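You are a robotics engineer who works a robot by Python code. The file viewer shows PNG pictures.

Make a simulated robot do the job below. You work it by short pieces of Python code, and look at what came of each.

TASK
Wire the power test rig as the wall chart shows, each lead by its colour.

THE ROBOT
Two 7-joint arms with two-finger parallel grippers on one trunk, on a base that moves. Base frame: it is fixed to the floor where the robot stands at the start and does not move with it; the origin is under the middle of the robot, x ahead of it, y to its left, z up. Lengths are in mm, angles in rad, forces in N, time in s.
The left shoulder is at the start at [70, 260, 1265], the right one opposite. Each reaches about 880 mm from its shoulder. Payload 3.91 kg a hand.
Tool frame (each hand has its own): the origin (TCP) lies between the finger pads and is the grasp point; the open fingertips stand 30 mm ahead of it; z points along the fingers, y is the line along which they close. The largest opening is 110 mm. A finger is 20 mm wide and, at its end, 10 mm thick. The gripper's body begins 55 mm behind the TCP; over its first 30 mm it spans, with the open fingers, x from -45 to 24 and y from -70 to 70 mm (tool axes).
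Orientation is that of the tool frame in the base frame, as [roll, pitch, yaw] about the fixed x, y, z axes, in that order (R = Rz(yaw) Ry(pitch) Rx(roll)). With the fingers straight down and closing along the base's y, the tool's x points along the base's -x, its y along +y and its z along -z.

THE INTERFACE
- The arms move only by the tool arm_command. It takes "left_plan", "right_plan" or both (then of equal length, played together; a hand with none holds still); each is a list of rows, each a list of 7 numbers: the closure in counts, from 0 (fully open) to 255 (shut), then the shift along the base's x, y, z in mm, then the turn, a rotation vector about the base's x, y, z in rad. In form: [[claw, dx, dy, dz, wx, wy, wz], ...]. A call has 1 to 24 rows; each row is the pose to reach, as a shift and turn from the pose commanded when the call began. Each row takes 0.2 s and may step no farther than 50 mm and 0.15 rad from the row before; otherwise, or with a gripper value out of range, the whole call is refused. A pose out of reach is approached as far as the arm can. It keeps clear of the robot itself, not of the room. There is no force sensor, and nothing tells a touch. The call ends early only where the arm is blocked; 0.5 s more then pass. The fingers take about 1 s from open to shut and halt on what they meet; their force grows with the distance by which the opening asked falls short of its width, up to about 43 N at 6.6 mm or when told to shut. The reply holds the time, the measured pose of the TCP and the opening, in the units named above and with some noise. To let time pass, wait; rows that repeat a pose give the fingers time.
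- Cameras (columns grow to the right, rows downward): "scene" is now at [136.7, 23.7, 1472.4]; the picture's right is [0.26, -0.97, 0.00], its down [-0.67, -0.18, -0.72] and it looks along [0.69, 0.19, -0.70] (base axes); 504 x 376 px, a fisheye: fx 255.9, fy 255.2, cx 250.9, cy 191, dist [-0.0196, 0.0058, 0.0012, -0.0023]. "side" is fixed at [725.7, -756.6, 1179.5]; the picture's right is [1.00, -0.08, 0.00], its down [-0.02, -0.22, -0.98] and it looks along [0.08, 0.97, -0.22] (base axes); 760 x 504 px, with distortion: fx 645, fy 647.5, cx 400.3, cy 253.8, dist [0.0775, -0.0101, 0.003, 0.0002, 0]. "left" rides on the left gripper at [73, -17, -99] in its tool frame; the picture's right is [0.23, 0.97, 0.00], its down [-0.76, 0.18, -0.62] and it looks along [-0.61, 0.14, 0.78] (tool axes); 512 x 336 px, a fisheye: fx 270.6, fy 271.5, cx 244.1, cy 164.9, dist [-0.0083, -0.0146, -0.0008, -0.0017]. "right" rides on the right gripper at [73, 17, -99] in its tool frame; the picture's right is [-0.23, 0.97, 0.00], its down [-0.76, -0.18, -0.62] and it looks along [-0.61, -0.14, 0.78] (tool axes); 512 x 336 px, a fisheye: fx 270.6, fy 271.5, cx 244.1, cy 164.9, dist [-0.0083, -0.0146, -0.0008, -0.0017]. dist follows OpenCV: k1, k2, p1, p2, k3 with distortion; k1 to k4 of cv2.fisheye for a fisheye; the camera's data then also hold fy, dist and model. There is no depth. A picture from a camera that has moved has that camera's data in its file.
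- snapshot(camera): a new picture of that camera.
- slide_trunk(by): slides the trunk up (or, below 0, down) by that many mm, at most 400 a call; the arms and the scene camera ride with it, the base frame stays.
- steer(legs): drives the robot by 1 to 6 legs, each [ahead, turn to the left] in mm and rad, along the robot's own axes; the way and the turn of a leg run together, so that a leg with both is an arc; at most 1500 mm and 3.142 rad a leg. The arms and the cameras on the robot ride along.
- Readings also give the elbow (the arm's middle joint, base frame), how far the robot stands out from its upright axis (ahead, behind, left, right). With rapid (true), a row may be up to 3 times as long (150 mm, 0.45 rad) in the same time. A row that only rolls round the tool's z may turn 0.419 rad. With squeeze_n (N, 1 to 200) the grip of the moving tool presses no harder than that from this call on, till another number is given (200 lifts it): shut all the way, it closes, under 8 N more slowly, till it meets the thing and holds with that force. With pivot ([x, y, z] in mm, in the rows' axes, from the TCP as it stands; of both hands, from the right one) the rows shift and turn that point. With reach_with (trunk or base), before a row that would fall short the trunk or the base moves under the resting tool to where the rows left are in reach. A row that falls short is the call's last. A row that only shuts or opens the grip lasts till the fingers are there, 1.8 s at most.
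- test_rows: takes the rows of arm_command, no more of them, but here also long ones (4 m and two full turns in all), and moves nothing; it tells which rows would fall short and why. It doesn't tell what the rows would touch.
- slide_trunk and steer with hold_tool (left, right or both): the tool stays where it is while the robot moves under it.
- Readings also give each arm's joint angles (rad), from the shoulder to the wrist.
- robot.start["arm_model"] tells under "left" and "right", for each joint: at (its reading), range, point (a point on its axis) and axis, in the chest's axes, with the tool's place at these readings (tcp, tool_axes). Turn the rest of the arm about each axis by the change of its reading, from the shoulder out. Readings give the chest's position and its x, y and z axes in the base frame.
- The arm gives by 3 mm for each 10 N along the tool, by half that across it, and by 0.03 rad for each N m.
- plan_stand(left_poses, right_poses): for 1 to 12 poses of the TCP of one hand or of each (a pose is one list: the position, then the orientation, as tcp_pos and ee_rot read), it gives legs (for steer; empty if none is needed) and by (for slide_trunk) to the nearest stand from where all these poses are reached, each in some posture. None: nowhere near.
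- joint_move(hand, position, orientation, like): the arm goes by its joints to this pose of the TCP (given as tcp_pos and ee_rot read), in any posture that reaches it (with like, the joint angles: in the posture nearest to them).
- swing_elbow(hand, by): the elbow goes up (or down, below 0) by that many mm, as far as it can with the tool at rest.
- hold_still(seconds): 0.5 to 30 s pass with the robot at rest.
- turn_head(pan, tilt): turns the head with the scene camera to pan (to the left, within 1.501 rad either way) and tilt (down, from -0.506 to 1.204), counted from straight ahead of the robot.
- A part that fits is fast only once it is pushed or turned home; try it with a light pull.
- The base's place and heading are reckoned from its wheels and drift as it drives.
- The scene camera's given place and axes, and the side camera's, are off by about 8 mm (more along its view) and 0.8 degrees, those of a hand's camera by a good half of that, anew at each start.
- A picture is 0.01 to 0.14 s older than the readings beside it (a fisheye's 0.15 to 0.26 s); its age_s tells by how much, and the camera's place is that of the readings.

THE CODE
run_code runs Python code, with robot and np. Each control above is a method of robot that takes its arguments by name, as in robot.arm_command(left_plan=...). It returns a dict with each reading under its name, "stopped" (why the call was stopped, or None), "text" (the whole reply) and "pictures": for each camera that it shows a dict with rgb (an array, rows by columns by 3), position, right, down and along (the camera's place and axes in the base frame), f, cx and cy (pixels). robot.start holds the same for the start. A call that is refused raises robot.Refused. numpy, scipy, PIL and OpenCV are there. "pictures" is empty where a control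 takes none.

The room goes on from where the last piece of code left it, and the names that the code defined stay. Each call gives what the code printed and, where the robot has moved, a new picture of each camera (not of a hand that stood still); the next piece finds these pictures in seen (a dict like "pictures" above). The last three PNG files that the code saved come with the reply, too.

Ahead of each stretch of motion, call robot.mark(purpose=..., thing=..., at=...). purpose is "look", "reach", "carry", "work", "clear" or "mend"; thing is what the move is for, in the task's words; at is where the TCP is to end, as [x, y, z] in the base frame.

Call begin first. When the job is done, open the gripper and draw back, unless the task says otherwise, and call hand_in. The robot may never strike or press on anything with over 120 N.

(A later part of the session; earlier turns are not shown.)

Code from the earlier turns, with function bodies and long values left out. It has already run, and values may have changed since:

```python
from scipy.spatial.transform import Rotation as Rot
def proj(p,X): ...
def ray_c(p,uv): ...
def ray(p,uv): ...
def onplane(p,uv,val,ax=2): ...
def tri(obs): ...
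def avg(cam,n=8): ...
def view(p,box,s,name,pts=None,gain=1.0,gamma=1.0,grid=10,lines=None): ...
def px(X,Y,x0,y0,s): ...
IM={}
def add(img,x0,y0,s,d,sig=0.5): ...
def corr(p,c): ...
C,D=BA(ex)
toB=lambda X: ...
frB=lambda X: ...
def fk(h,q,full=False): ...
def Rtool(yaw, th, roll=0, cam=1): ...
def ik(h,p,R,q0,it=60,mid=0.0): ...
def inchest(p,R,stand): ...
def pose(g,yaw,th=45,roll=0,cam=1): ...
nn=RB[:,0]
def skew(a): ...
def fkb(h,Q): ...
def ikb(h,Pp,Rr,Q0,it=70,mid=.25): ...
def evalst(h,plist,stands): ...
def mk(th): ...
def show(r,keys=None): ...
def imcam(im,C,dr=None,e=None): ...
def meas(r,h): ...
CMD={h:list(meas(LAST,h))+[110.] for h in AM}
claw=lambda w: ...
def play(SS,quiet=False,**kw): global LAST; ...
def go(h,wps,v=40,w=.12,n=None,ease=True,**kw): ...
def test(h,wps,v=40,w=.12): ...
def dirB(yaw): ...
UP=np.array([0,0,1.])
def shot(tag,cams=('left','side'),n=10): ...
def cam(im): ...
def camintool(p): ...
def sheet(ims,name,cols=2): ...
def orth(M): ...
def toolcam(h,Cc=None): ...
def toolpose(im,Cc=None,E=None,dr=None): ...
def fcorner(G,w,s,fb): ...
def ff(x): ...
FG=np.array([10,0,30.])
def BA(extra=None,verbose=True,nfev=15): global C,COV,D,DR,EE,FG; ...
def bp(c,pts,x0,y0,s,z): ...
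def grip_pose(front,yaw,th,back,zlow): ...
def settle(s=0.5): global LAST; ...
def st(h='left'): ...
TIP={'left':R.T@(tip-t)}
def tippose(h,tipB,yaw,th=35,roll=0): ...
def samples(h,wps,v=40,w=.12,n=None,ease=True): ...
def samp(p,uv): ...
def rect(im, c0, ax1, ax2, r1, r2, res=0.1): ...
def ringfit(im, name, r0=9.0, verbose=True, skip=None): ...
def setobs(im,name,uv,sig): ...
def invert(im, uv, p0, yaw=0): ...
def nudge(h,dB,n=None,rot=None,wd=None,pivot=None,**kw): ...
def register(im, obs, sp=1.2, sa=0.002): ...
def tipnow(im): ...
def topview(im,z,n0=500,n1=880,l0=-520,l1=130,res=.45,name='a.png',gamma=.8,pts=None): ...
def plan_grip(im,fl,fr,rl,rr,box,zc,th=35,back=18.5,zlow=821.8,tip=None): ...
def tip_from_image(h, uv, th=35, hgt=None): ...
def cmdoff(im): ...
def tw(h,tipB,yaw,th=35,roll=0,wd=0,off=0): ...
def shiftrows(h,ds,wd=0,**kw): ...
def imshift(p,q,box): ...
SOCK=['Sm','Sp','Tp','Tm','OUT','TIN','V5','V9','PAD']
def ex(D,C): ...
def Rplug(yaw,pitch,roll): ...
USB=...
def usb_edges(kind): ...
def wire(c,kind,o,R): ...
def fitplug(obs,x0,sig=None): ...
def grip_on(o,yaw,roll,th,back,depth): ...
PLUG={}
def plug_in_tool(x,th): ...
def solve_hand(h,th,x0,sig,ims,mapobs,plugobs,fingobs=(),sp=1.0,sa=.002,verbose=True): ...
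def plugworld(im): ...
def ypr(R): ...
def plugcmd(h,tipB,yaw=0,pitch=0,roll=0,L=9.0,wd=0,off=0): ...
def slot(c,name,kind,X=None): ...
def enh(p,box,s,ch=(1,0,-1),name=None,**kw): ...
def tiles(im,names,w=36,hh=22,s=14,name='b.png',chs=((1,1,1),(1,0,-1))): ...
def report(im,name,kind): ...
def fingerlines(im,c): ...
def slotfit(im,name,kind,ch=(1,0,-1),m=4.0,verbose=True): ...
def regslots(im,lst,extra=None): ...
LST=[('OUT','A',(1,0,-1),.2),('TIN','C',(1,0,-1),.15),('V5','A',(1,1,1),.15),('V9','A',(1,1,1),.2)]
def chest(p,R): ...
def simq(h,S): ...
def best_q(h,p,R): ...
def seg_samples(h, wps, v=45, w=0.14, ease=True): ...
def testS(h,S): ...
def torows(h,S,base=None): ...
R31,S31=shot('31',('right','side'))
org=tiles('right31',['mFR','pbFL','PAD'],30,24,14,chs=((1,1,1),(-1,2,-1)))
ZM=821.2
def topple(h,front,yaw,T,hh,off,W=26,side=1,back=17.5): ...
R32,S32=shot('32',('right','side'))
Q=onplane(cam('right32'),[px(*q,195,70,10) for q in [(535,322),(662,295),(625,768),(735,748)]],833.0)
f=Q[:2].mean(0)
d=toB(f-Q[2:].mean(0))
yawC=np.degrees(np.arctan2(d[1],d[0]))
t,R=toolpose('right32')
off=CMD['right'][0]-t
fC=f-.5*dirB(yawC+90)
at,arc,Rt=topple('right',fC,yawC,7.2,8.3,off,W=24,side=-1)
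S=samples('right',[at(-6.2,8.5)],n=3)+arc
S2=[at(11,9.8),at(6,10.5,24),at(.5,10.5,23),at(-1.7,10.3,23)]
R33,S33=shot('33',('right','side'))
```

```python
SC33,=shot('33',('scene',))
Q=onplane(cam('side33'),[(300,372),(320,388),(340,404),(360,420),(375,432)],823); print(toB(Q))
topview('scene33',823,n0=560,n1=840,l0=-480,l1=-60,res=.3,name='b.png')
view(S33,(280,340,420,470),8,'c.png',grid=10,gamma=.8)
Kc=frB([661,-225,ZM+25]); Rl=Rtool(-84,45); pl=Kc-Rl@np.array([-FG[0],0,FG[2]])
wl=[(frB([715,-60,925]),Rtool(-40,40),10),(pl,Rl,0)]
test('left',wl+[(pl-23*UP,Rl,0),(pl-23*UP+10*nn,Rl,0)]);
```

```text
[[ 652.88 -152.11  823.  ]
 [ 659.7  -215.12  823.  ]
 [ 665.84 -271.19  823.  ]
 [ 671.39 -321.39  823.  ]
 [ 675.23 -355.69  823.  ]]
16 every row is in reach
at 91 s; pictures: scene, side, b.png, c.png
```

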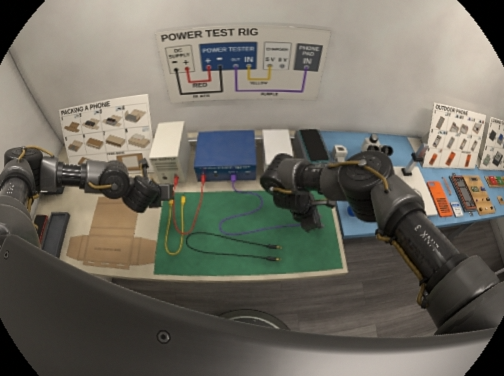

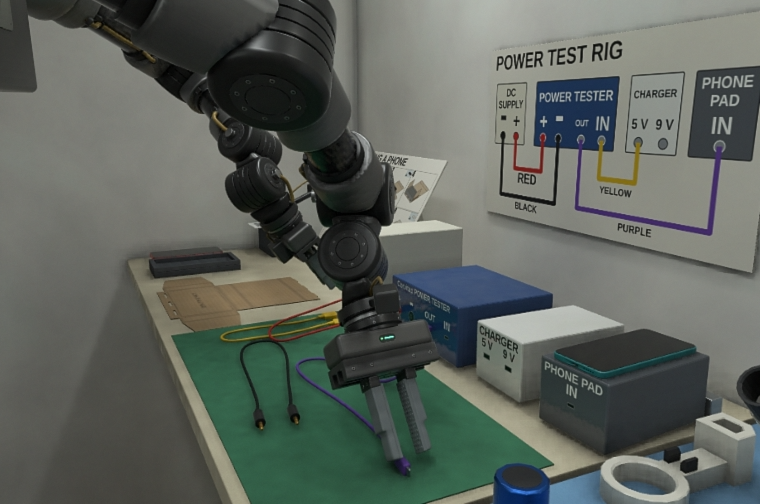

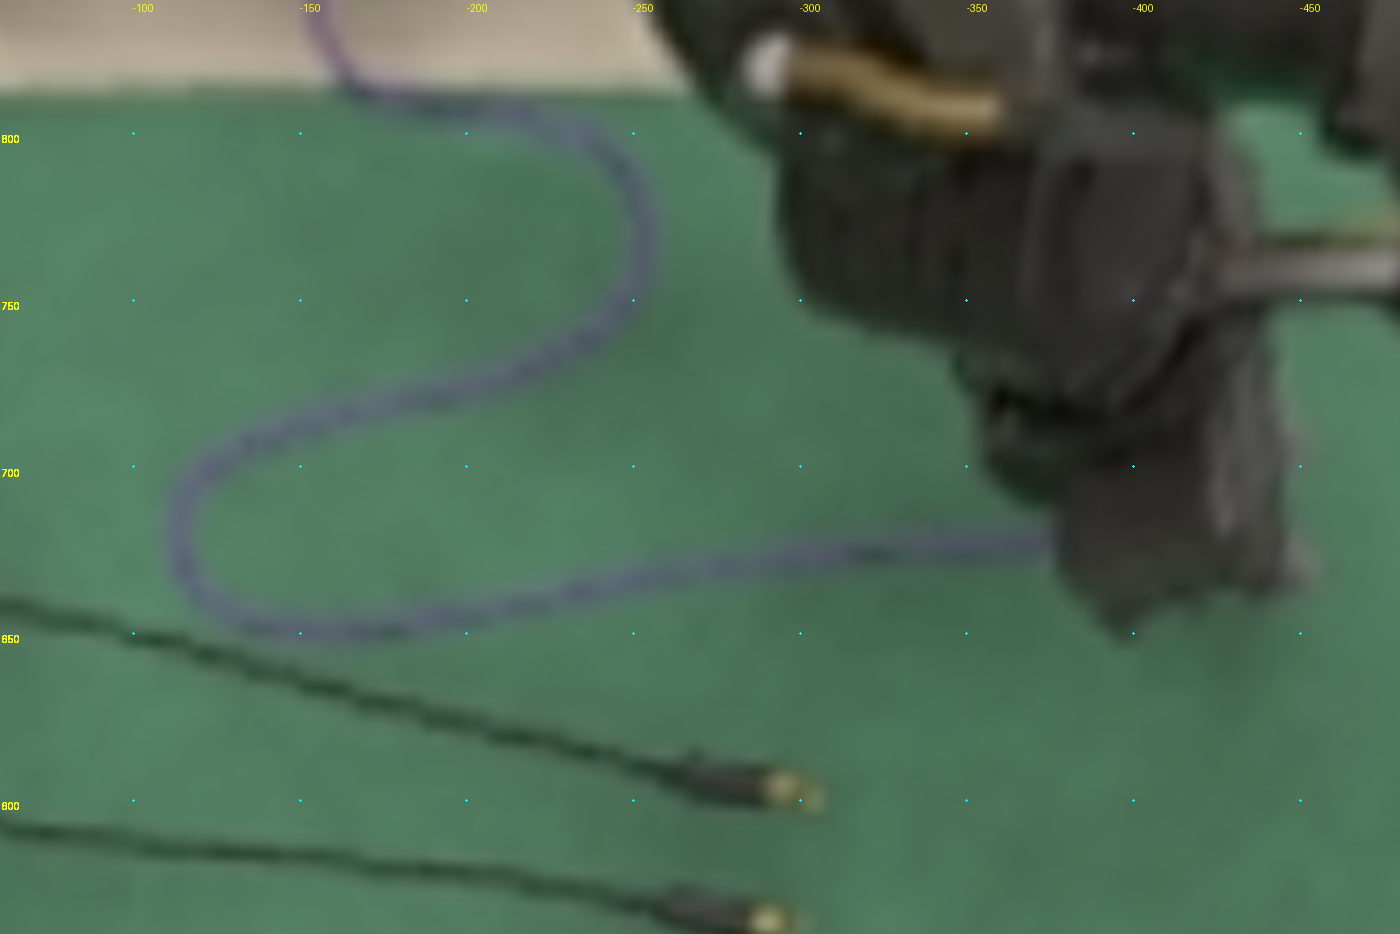

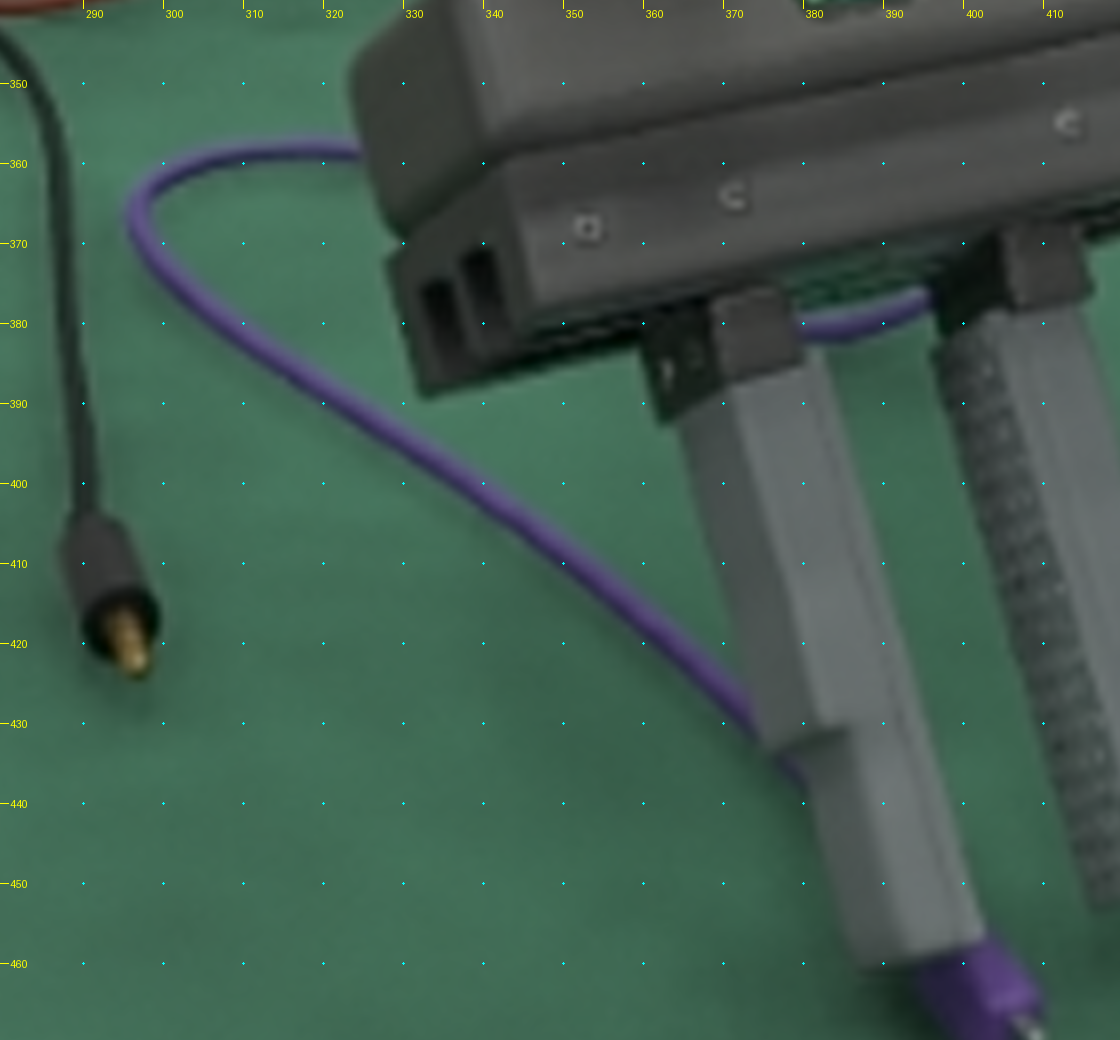

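```python
import inspect
print(wl)
st('left'); st('right')
shot('34',cams=('left','right','side','scene'))
print(IM.keys())
```

```text
[(array([684.67, 214.6 , 925.  ]), array([[ 0.73, -0.31,  0.61],
       [-0.23, -0.95, -0.2 ],
       [ 0.64,  0.  , -0.77]]), 10), (array([690.5 ,  53.57, 873.72]), array([[ 0.33, -0.88,  0.33],
       [-0.62, -0.47, -0.62],
       [ 0.71,  0.  , -0.71]]), 0)]
left tcpB [765.64  69.57 906.7 ] err [-0.62  0.57  0.27] deg [ 0.17 -0.18 -0.08] w 25.3 q [1.052, 0.972, -1.848, 1.892, -0.426, -0.963, -0.895]
right tcpB [ 673.73 -420.86  862.  ] err [-1.29 -0.13  0.  ] deg [ 0.1   0.13 -0.14] w 23.2 q [1.185, -0.234, -2.222, 0.864, -1.419, -0.305, 1.012]
dict_keys(['side0', 'scene0', 'left0', 'right0', 'side1', 'scene1', 'left1', 'right1', 'left2', 'side2', 'left3', 'side3', 'left4', 'side4', 'left5', 'side5', 'left6', 'side6', 'left7', 'side7', 'left8', 'side8', 'left9', 'side9', 'left10', 'side10', 'scene10', 'left11', 'side11', 'left12', 'side12', 'left13', 'side13', 'left14', 'side14', 'left15', 'side15', 'left16', 'side16', 'scene16', 'left17', 'side17', 'left18', 'side18', 'left19', 'side19', 'left20', 'side20', 'left21', 'side21', 'left22', 'side22', 'left23', 'side23', 'left24', 'side24', 'left25', 'side25', 'left26', 'side26', 'left27', 'side27', 'left28', 'side28', 'scene28', 'left29', 'side29', 'right30', 'side30', 'right31', 'side31', 'right32', 'side32', 'right33', 'side33', 'scene33', 'left34', 'right34', 'side34', 'scene34'])
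at 91 s; pictures: none, as the robot has not moved
```

```python
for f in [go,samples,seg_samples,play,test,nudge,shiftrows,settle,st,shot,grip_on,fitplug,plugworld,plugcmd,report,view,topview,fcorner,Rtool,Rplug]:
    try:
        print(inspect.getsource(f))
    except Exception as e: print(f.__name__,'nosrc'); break
from PIL import Image
def up(im,s,name):
    Image.fromarray(IM[im]['rgb']).resize((int(IM[im]['rgb'].shape[1]*s),int(IM[im]['rgb'].shape[0]*s)),Image.LANCZOS).save(name)
up('side34',1.8,'a.png'); up('right34',2.4,'b.png'); up('scene34',2.4,'c.png')
```

```text
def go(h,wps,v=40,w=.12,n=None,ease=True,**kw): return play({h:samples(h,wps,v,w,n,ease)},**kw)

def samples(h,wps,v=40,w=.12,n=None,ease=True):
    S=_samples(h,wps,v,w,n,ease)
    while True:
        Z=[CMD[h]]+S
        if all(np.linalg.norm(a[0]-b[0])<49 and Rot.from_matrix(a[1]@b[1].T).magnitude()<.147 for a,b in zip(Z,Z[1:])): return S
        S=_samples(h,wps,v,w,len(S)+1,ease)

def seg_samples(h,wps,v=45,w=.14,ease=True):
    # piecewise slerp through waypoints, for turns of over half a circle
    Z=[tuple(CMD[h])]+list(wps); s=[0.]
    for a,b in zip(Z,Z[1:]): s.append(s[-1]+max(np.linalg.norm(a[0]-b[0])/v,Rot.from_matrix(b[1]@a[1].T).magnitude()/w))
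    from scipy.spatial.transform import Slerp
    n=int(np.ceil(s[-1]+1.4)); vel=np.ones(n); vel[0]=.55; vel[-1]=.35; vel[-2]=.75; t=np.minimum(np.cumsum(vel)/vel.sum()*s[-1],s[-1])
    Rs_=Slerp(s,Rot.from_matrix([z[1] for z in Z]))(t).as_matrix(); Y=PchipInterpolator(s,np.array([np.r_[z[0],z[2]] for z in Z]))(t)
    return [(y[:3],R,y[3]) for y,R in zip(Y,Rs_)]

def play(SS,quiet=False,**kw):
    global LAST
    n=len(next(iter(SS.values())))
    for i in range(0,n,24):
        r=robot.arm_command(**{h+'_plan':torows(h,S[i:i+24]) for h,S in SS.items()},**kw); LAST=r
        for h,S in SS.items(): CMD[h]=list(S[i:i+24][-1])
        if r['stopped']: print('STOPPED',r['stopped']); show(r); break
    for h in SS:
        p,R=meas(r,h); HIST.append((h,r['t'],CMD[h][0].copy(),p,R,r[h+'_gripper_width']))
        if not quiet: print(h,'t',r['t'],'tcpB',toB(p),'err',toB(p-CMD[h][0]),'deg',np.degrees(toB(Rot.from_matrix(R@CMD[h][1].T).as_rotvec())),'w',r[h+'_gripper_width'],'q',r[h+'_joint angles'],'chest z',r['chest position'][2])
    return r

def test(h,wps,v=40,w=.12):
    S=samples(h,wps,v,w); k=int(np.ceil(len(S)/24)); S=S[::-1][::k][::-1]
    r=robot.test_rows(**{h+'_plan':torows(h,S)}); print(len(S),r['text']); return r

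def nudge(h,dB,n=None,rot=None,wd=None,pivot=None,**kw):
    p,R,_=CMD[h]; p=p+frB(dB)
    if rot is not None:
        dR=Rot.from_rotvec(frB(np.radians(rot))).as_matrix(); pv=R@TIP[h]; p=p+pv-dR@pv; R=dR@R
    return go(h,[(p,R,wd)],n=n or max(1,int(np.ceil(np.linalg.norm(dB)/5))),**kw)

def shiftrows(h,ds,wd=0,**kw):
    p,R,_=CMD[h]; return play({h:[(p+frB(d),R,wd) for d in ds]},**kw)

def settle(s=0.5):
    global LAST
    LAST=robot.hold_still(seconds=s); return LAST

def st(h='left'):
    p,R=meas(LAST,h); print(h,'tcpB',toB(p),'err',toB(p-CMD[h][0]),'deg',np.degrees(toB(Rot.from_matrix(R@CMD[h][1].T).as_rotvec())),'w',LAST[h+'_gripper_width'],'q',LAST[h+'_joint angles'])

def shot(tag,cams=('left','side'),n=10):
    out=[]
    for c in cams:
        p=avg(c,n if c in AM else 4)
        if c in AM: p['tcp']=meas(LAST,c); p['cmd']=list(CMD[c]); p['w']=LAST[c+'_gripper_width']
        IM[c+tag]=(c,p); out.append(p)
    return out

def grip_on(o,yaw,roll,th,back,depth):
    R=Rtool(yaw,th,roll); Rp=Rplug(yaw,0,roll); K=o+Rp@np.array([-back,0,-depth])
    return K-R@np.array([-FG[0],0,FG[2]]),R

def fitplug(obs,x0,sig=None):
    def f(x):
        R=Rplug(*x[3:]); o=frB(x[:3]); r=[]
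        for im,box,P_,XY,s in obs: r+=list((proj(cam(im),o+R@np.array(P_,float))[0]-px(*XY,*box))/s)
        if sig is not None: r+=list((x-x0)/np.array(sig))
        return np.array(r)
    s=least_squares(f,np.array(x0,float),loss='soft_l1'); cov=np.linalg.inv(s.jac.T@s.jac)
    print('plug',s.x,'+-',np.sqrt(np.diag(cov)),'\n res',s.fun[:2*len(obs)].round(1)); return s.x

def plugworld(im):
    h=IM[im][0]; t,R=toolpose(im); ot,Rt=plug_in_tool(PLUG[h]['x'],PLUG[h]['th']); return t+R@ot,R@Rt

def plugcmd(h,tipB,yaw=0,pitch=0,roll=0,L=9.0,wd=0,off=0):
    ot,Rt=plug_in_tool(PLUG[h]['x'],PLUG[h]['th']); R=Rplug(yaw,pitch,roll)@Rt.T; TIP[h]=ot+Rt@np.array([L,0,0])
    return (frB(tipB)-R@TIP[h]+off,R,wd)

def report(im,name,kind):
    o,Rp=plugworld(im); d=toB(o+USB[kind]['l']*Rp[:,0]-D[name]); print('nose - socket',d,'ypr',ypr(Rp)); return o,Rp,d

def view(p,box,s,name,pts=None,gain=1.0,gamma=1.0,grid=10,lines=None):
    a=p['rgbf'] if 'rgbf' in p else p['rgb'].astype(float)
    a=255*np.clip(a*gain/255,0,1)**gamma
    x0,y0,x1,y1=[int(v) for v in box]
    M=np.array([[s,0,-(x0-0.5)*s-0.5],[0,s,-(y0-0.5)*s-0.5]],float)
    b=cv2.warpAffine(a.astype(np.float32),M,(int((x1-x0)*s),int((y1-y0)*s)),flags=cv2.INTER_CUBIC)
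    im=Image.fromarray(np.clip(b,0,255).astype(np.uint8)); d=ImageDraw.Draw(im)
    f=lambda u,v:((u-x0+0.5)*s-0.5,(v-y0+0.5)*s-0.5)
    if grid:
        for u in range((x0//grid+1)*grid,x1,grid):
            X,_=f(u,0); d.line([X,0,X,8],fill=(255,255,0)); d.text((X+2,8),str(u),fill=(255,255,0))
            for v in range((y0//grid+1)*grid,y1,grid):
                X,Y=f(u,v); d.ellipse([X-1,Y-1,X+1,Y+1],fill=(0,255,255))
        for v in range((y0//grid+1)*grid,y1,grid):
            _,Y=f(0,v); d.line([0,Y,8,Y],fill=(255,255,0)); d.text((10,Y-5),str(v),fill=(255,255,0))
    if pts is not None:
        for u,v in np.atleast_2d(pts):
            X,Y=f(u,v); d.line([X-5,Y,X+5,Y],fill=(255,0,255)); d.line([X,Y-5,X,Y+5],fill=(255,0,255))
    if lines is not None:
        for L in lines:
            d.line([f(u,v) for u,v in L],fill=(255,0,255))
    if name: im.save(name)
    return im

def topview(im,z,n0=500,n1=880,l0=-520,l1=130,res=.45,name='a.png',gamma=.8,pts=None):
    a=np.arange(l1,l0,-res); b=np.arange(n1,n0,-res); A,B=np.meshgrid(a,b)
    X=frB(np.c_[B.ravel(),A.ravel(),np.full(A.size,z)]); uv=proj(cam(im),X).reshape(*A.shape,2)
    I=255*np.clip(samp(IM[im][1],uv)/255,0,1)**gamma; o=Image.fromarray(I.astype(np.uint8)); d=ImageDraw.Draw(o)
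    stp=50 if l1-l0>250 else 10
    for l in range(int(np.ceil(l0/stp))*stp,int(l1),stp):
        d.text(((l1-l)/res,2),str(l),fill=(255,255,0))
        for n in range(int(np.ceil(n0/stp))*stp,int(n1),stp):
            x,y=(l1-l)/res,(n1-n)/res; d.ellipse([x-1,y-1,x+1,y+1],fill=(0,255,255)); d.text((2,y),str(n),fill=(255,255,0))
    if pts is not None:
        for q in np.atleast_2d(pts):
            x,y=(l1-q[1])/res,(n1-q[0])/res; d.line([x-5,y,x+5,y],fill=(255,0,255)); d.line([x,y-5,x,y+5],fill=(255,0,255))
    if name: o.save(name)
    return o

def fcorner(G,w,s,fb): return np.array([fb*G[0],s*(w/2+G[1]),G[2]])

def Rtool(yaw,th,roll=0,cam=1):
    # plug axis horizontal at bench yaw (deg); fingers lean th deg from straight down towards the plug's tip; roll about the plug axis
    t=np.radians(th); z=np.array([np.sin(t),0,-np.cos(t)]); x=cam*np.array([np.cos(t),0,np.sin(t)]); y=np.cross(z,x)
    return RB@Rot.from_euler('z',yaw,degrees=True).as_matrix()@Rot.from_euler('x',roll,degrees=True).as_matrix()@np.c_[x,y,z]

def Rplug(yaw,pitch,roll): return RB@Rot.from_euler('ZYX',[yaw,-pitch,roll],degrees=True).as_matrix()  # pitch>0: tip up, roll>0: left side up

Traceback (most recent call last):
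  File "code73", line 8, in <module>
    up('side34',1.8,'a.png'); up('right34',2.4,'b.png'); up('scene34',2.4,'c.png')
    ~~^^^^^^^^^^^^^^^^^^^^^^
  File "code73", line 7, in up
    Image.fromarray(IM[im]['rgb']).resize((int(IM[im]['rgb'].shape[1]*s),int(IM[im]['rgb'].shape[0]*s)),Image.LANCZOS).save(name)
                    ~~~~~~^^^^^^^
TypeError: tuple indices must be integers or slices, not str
at 91 s; pictures: none, as the robot has not moved
```

```python
def up(im,s,name):
    p=IM[im][1]; h,w=p['rgb'].shape[:2]
    view(p,(0,0,w,h),s,name,grid=0,gamma=.85)
up('side34',1.8,'a.png'); up('right34',2.4,'b.png'); up('scene34',2.4,'c.png')
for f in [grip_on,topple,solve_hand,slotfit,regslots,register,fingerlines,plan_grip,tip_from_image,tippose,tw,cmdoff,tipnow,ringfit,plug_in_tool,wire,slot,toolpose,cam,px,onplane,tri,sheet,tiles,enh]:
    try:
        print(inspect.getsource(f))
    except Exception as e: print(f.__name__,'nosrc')
print(USB,FG,PLUG,TIP,LST)
```

```text
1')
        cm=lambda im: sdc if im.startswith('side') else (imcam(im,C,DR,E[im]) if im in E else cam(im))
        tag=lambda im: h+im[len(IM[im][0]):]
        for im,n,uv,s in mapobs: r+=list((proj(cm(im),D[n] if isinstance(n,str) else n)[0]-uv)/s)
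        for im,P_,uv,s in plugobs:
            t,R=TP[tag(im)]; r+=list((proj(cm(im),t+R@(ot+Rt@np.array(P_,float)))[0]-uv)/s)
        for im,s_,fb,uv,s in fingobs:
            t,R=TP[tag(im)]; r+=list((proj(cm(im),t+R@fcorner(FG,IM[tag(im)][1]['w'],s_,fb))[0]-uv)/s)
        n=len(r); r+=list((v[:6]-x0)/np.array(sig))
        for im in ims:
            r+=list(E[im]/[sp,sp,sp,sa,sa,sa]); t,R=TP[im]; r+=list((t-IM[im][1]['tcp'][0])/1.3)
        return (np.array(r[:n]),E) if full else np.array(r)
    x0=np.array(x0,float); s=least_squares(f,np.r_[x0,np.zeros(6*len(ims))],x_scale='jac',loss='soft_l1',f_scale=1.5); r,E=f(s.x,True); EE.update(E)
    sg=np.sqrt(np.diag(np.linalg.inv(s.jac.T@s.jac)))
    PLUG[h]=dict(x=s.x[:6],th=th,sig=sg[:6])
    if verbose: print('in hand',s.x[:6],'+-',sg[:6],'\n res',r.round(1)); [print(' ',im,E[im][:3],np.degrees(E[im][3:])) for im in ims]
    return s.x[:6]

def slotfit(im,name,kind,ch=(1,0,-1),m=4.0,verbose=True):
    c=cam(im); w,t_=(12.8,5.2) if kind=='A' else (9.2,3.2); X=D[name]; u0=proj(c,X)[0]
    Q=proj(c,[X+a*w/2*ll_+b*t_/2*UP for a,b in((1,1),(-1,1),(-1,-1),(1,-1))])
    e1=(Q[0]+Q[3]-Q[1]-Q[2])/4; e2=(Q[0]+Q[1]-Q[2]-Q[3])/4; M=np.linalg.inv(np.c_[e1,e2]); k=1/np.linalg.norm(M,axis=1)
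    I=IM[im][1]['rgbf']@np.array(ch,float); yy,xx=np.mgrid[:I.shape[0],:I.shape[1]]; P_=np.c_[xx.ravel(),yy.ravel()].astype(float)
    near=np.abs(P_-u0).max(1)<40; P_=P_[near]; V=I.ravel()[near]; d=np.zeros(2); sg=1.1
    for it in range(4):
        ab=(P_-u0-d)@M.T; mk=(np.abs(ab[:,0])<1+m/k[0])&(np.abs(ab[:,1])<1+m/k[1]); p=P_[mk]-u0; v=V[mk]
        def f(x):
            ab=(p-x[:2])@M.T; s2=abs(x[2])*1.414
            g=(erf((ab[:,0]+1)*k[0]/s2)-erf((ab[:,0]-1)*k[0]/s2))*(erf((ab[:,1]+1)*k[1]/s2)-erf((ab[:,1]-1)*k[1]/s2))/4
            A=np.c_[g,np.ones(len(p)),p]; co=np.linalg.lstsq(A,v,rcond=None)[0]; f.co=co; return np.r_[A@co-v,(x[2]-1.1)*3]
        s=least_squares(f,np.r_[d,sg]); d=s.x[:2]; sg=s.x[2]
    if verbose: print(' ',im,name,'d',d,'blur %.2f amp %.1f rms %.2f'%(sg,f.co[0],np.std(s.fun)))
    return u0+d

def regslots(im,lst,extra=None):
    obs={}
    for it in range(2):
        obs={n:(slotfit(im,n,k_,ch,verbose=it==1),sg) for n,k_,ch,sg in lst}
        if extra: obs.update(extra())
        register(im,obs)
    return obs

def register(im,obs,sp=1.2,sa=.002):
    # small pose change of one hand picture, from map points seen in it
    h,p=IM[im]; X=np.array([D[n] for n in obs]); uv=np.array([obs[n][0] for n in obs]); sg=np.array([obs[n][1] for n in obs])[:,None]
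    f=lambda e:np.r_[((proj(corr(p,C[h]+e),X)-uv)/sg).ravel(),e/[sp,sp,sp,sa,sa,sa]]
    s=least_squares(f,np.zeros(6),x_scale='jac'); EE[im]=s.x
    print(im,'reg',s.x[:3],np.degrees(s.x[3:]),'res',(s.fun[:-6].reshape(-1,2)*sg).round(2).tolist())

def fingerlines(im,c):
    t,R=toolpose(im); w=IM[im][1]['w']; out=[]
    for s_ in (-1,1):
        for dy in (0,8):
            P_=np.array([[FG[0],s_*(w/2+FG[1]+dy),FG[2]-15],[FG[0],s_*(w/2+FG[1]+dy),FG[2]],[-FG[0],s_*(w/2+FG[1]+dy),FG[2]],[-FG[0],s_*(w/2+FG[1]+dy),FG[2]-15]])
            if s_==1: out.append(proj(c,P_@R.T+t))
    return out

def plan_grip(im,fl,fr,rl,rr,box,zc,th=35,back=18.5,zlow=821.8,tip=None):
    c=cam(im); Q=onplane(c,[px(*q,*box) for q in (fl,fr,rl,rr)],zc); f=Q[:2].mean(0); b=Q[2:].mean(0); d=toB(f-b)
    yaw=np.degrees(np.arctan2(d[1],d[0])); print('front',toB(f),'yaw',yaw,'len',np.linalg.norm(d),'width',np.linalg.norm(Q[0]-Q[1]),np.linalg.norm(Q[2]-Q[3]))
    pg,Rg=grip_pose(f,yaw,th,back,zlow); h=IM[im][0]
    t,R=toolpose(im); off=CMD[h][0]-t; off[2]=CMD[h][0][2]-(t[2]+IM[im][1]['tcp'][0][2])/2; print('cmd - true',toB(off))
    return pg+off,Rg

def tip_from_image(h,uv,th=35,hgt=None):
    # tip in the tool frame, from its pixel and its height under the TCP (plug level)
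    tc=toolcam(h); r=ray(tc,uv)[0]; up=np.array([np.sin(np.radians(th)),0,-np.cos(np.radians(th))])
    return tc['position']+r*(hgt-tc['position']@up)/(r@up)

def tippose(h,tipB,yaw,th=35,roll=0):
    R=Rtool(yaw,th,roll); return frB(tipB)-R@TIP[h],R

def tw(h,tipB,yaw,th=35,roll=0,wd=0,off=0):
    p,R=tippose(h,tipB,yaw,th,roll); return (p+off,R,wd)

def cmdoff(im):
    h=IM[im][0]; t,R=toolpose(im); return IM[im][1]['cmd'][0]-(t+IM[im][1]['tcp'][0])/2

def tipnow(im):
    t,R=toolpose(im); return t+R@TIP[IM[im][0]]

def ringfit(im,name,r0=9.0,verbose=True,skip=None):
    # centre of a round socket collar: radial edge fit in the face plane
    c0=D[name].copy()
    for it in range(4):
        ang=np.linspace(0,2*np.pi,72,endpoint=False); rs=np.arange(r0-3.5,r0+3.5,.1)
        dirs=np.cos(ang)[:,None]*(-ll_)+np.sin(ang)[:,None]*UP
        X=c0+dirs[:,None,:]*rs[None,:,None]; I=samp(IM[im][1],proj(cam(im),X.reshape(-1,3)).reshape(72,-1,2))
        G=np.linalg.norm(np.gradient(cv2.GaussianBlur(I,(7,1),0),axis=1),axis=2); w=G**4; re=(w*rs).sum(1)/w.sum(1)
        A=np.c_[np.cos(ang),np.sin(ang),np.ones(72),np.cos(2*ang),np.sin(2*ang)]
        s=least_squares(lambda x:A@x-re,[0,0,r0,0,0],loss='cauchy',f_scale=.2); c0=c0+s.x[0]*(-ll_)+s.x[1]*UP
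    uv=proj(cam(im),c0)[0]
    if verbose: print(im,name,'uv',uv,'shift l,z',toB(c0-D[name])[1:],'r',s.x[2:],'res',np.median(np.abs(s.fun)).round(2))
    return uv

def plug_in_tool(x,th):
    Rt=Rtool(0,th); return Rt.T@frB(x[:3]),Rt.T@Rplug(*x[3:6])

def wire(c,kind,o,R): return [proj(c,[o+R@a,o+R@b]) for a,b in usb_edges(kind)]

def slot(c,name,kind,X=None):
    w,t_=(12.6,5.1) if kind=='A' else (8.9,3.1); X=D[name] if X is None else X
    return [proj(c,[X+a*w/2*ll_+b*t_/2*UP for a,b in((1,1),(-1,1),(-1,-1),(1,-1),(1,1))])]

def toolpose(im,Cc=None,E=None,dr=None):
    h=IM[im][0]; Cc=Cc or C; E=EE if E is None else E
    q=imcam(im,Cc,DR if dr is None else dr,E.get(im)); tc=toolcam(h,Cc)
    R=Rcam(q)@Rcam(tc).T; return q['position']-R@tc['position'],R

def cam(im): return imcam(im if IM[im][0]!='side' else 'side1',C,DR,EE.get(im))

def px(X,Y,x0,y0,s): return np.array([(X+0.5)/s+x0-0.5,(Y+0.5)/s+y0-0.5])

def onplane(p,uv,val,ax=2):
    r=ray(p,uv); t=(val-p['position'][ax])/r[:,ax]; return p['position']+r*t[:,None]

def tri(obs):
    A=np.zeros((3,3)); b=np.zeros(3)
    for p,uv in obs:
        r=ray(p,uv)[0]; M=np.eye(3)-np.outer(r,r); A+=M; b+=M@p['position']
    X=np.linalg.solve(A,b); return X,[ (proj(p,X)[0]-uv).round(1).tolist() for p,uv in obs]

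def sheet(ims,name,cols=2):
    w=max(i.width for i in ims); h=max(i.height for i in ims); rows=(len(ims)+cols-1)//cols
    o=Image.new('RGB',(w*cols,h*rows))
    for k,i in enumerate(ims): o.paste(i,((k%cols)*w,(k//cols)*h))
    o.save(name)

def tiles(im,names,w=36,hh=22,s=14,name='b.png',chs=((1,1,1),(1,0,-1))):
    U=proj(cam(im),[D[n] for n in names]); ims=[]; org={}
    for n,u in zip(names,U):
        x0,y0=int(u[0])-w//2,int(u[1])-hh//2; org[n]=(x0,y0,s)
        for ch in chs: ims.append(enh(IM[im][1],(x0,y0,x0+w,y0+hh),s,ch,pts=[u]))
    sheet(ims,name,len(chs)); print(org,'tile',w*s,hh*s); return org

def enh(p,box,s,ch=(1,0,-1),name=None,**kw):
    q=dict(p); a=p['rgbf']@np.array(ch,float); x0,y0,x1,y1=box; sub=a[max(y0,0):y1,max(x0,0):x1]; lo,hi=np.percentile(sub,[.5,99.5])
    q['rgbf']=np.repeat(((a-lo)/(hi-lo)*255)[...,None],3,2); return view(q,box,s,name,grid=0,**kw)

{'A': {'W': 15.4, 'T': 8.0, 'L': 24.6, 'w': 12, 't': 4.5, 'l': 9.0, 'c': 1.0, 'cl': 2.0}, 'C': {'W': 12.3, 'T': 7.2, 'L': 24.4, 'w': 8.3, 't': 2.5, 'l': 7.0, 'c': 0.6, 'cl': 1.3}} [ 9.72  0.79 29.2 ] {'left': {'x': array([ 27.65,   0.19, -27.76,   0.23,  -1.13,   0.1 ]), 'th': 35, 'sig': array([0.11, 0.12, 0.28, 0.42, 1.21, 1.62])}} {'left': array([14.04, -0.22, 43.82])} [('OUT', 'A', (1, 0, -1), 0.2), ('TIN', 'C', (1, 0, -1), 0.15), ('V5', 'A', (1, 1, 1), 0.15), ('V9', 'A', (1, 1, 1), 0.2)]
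at 91 s; pictures: a.png, b.png, c.png
```

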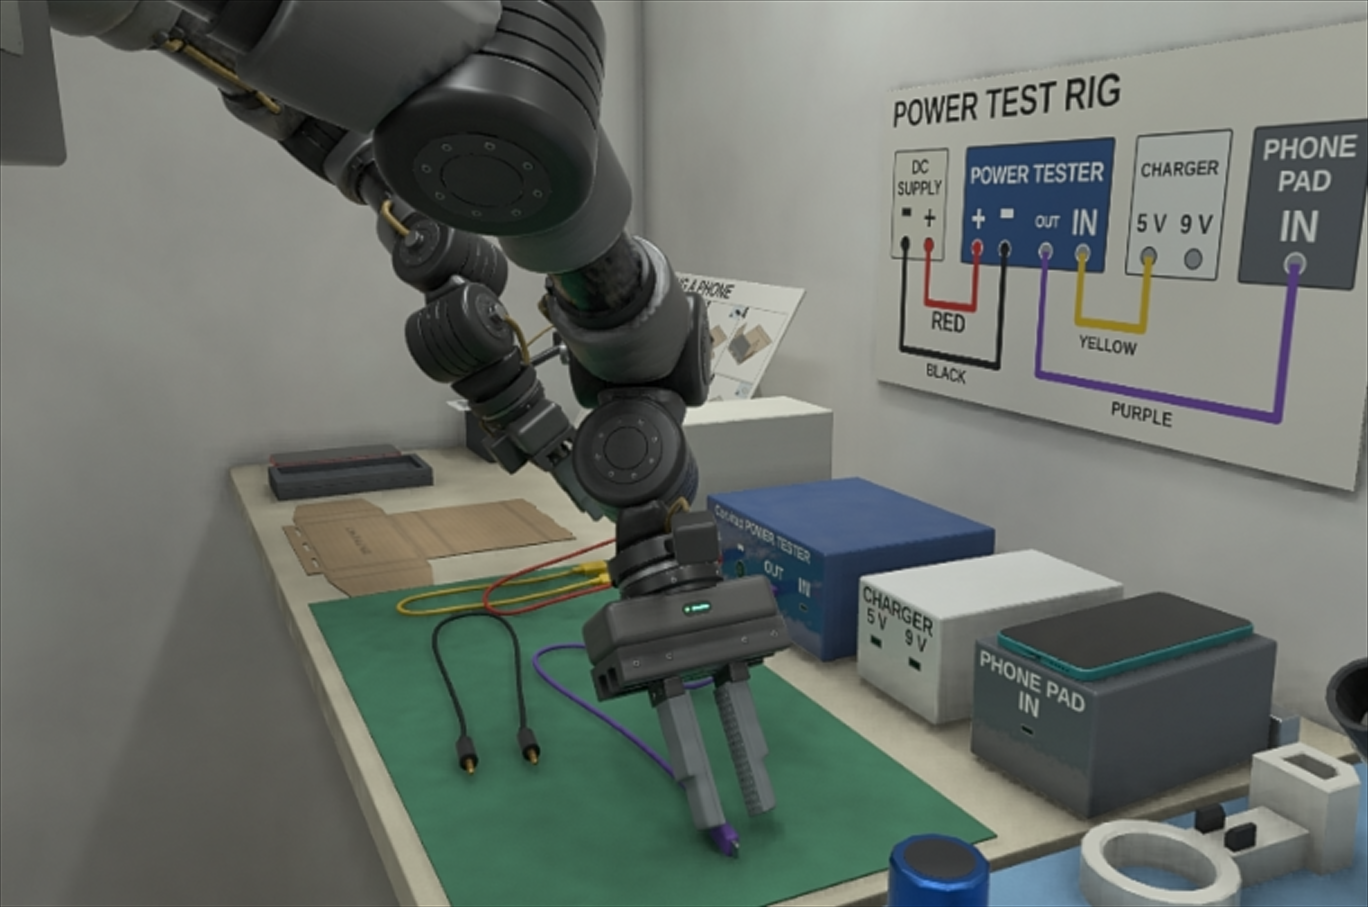

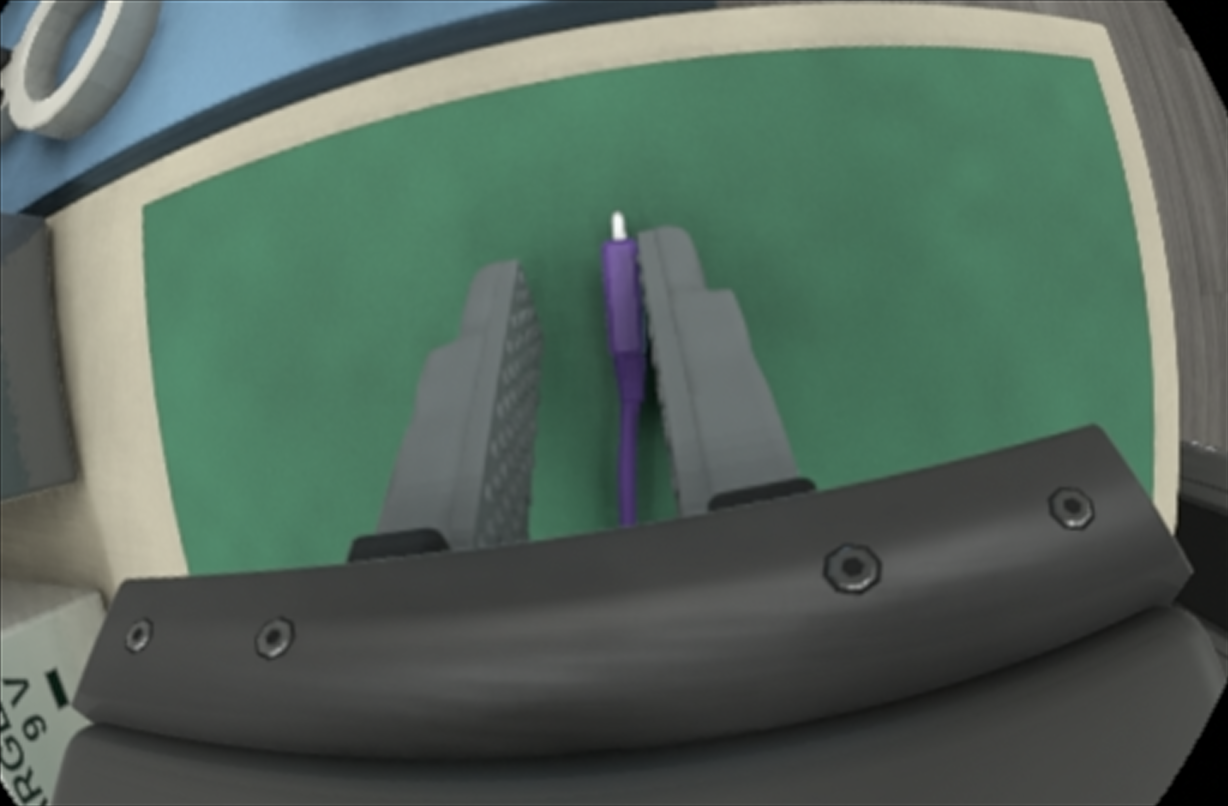

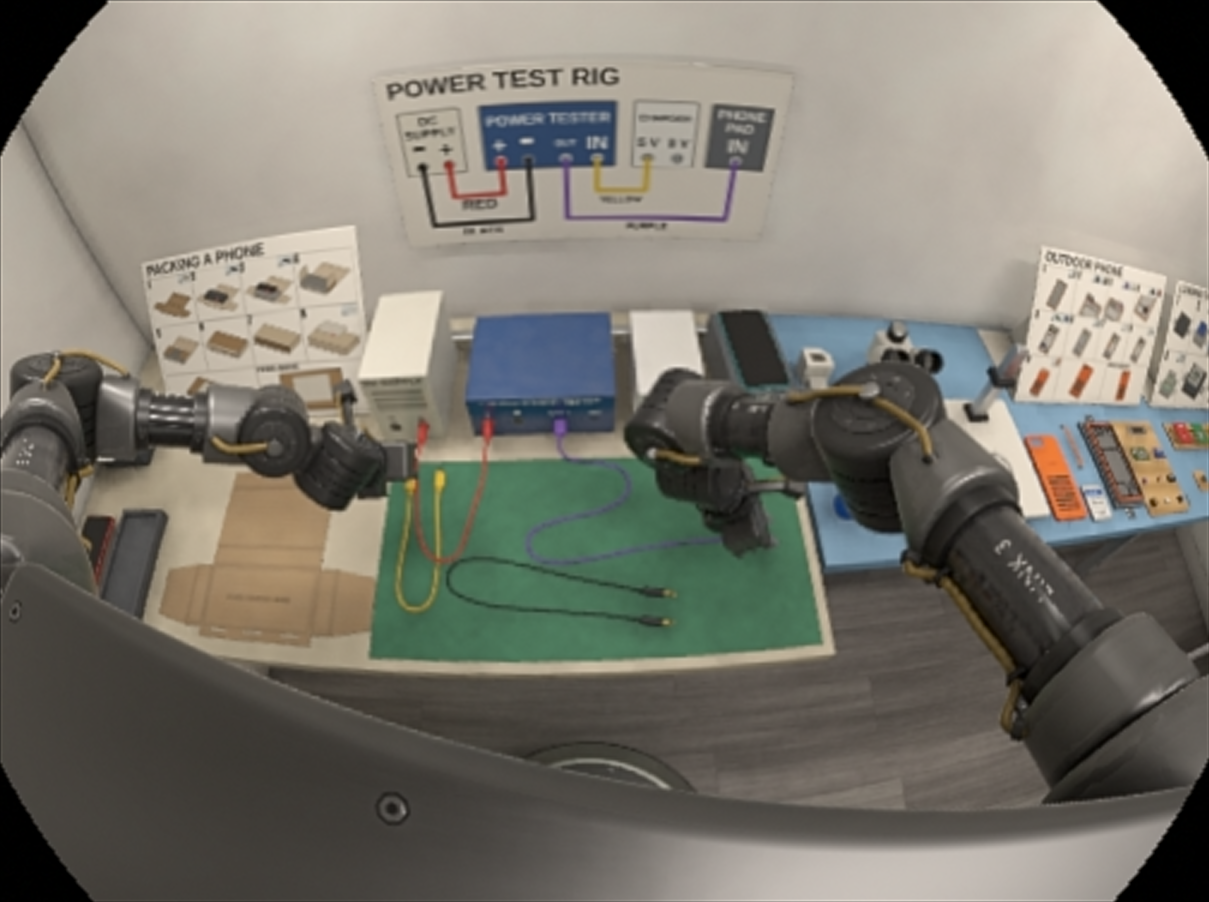

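```python
test('left',wl,45,.14)
robot.mark(purpose='reach',thing='purple lead (cord, to roll its small plug flat)',at=wl[-1][0].round(0).tolist())
go('left',wl,v=45,w=.14)
settle(); st('left'); st('right')
shot('35',cams=('left','right','side','scene'))
up('side35',1.8,'a.png'); up('left35',2.4,'b.png'); up('scene35',2.4,'c.png')
```

```text
13 every row is in reach
left t 93.8 tcpB [ 657.69 -211.91  874.2 ] err [-1.87 -0.61  0.48] deg [-0.24  0.28 -0.1 ] w 0.1 q [1.063, 0.557, -2.046, 1.698, -0.056, -0.237, -2.054] chest z 1377.4
left tcpB [ 657.72 -211.82  874.1 ] err [-1.84 -0.52  0.38] deg [-0.24  0.28  0.01] w 0.1 q [1.063, 0.559, -2.046, 1.698, -0.056, -0.239, -2.053]
right tcpB [ 673.82 -420.9   861.8 ] err [-1.2  -0.17 -0.2 ] deg [ 0.1   0.13 -0.14] w 23.2 q [1.189, -0.232, -2.22, 0.869, -1.421, -0.307, 1.014]
at 94 s; pictures: scene, left, side, a.png, b.png, c.png
```

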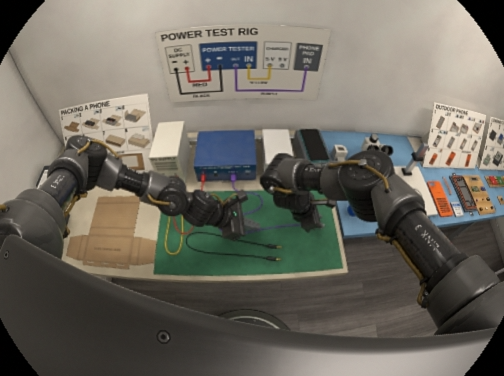

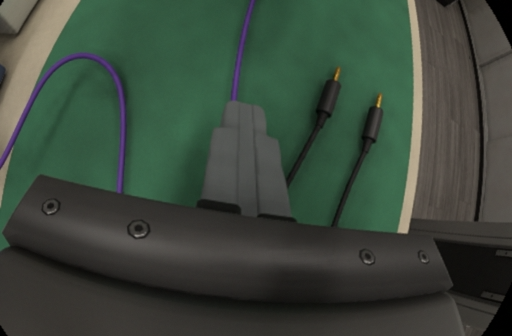

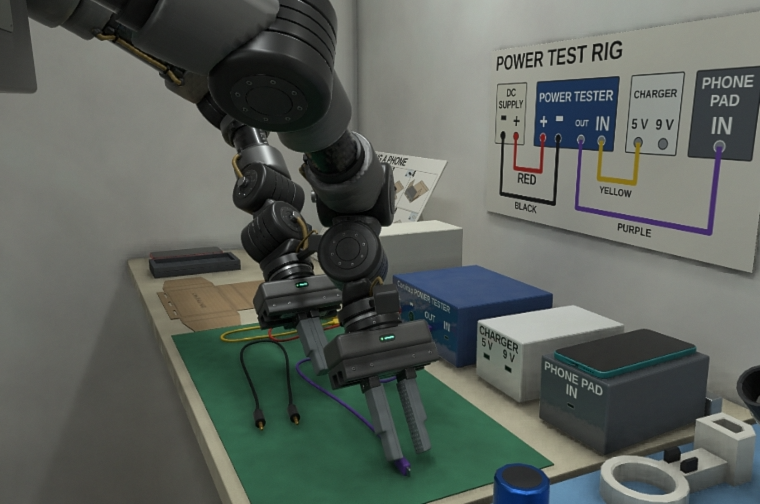

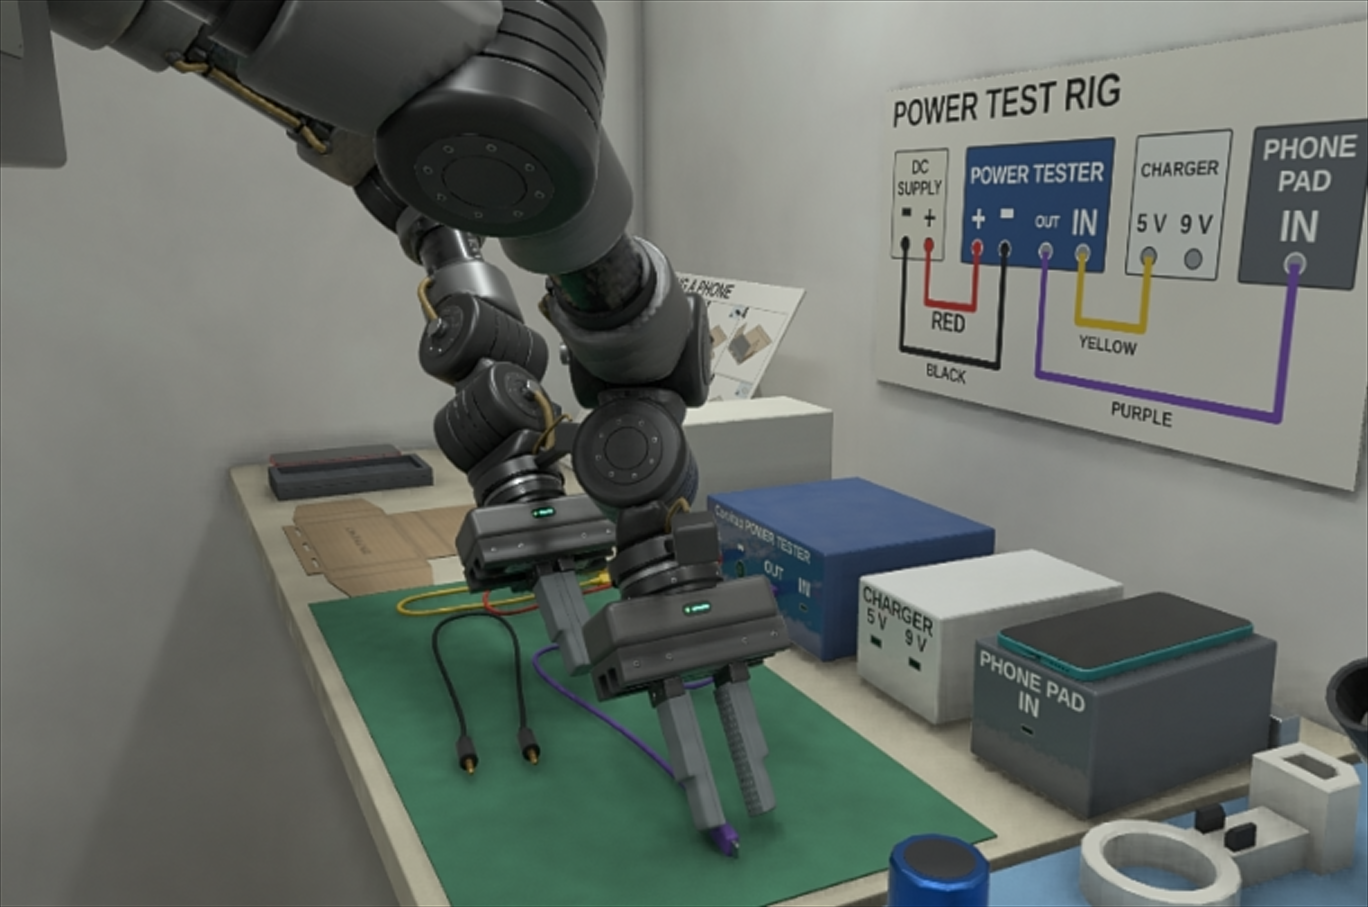

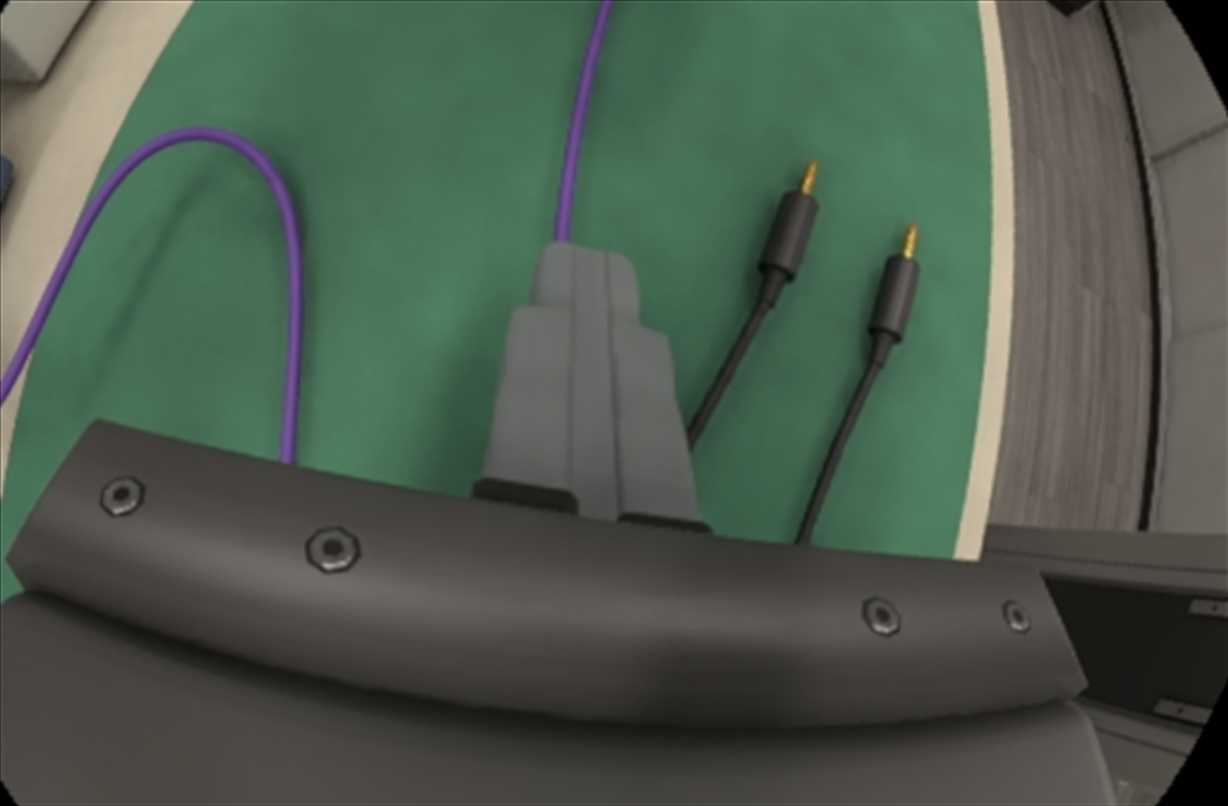

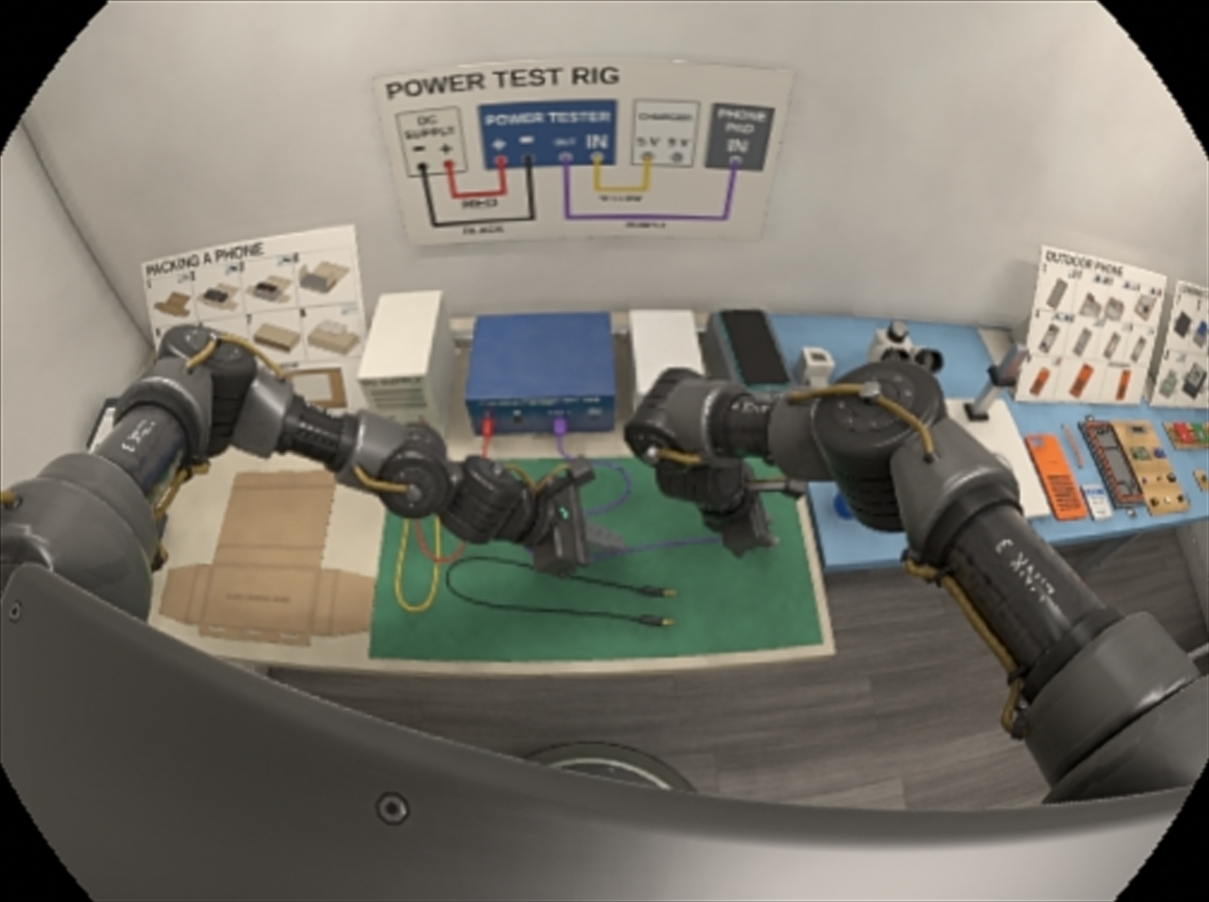

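```python
c=cam('left35')
pts=[px(X,Y,0,0,2.4) for X,Y in [(562,235),(567,190),(575,140),(587,75),(603,5)]]
Q=toB(onplane(c,pts,ZM+2)); print(Q)
t,R=toolpose('left35'); print('tool',toB(t))
for y in (-8,0,8): print(toB(t+R@np.array([-FG[0],y,FG[2]])))
# cord width
a=IM['left35'][1]['rgbf']
for v in (90,70,50):
    row=a[v,225:250]; s=row[:,2]-row[:,1]; s=(s-s.min())/(s.max()-s.min()); u=225+(s*np.arange(25)).sum()/s.sum()
    X=onplane(c,[[u-s.sum()/2,v],[u+s.sum()/2,v]],ZM+2); print(v,u,s.sum(),np.linalg.norm(X[0]-X[1]),toB(X.mean(0)))
# side cam check of the height
sc=cam('side35'); 
view(IM['side35'][1],(290,330,370,410),12,'a.png',pts=proj(sc,np.r_[frB(Q),[t+R@np.array([fb*FG[0],y,FG[2]]) for y in(-8,0,8) for fb in(-1,1)]]),grid=0)
```

```text
[[ 667.84 -256.83  823.2 ]
 [ 670.2  -270.22  823.2 ]
 [ 672.4  -286.41  823.2 ]
 [ 675.24 -310.02  823.2 ]
 [ 678.05 -340.24  823.2 ]]
tool [ 659.49 -213.92  873.81]
[ 668.82 -226.9   846.32]
[ 660.87 -227.74  846.35]
[ 652.91 -228.59  846.37]
90 234.331512461591 6.192389006342497 4.095635026546124 [ 669.02 -262.1   823.2 ]
70 237.0126359564939 6.360122075279756 4.331869252053697 [ 671.34 -276.88  823.2 ]
50 240.30213631739574 6.341935483870968 4.478545366245001 [ 673.5  -292.99  823.2 ]
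at 94 s; pictures: a.png
```

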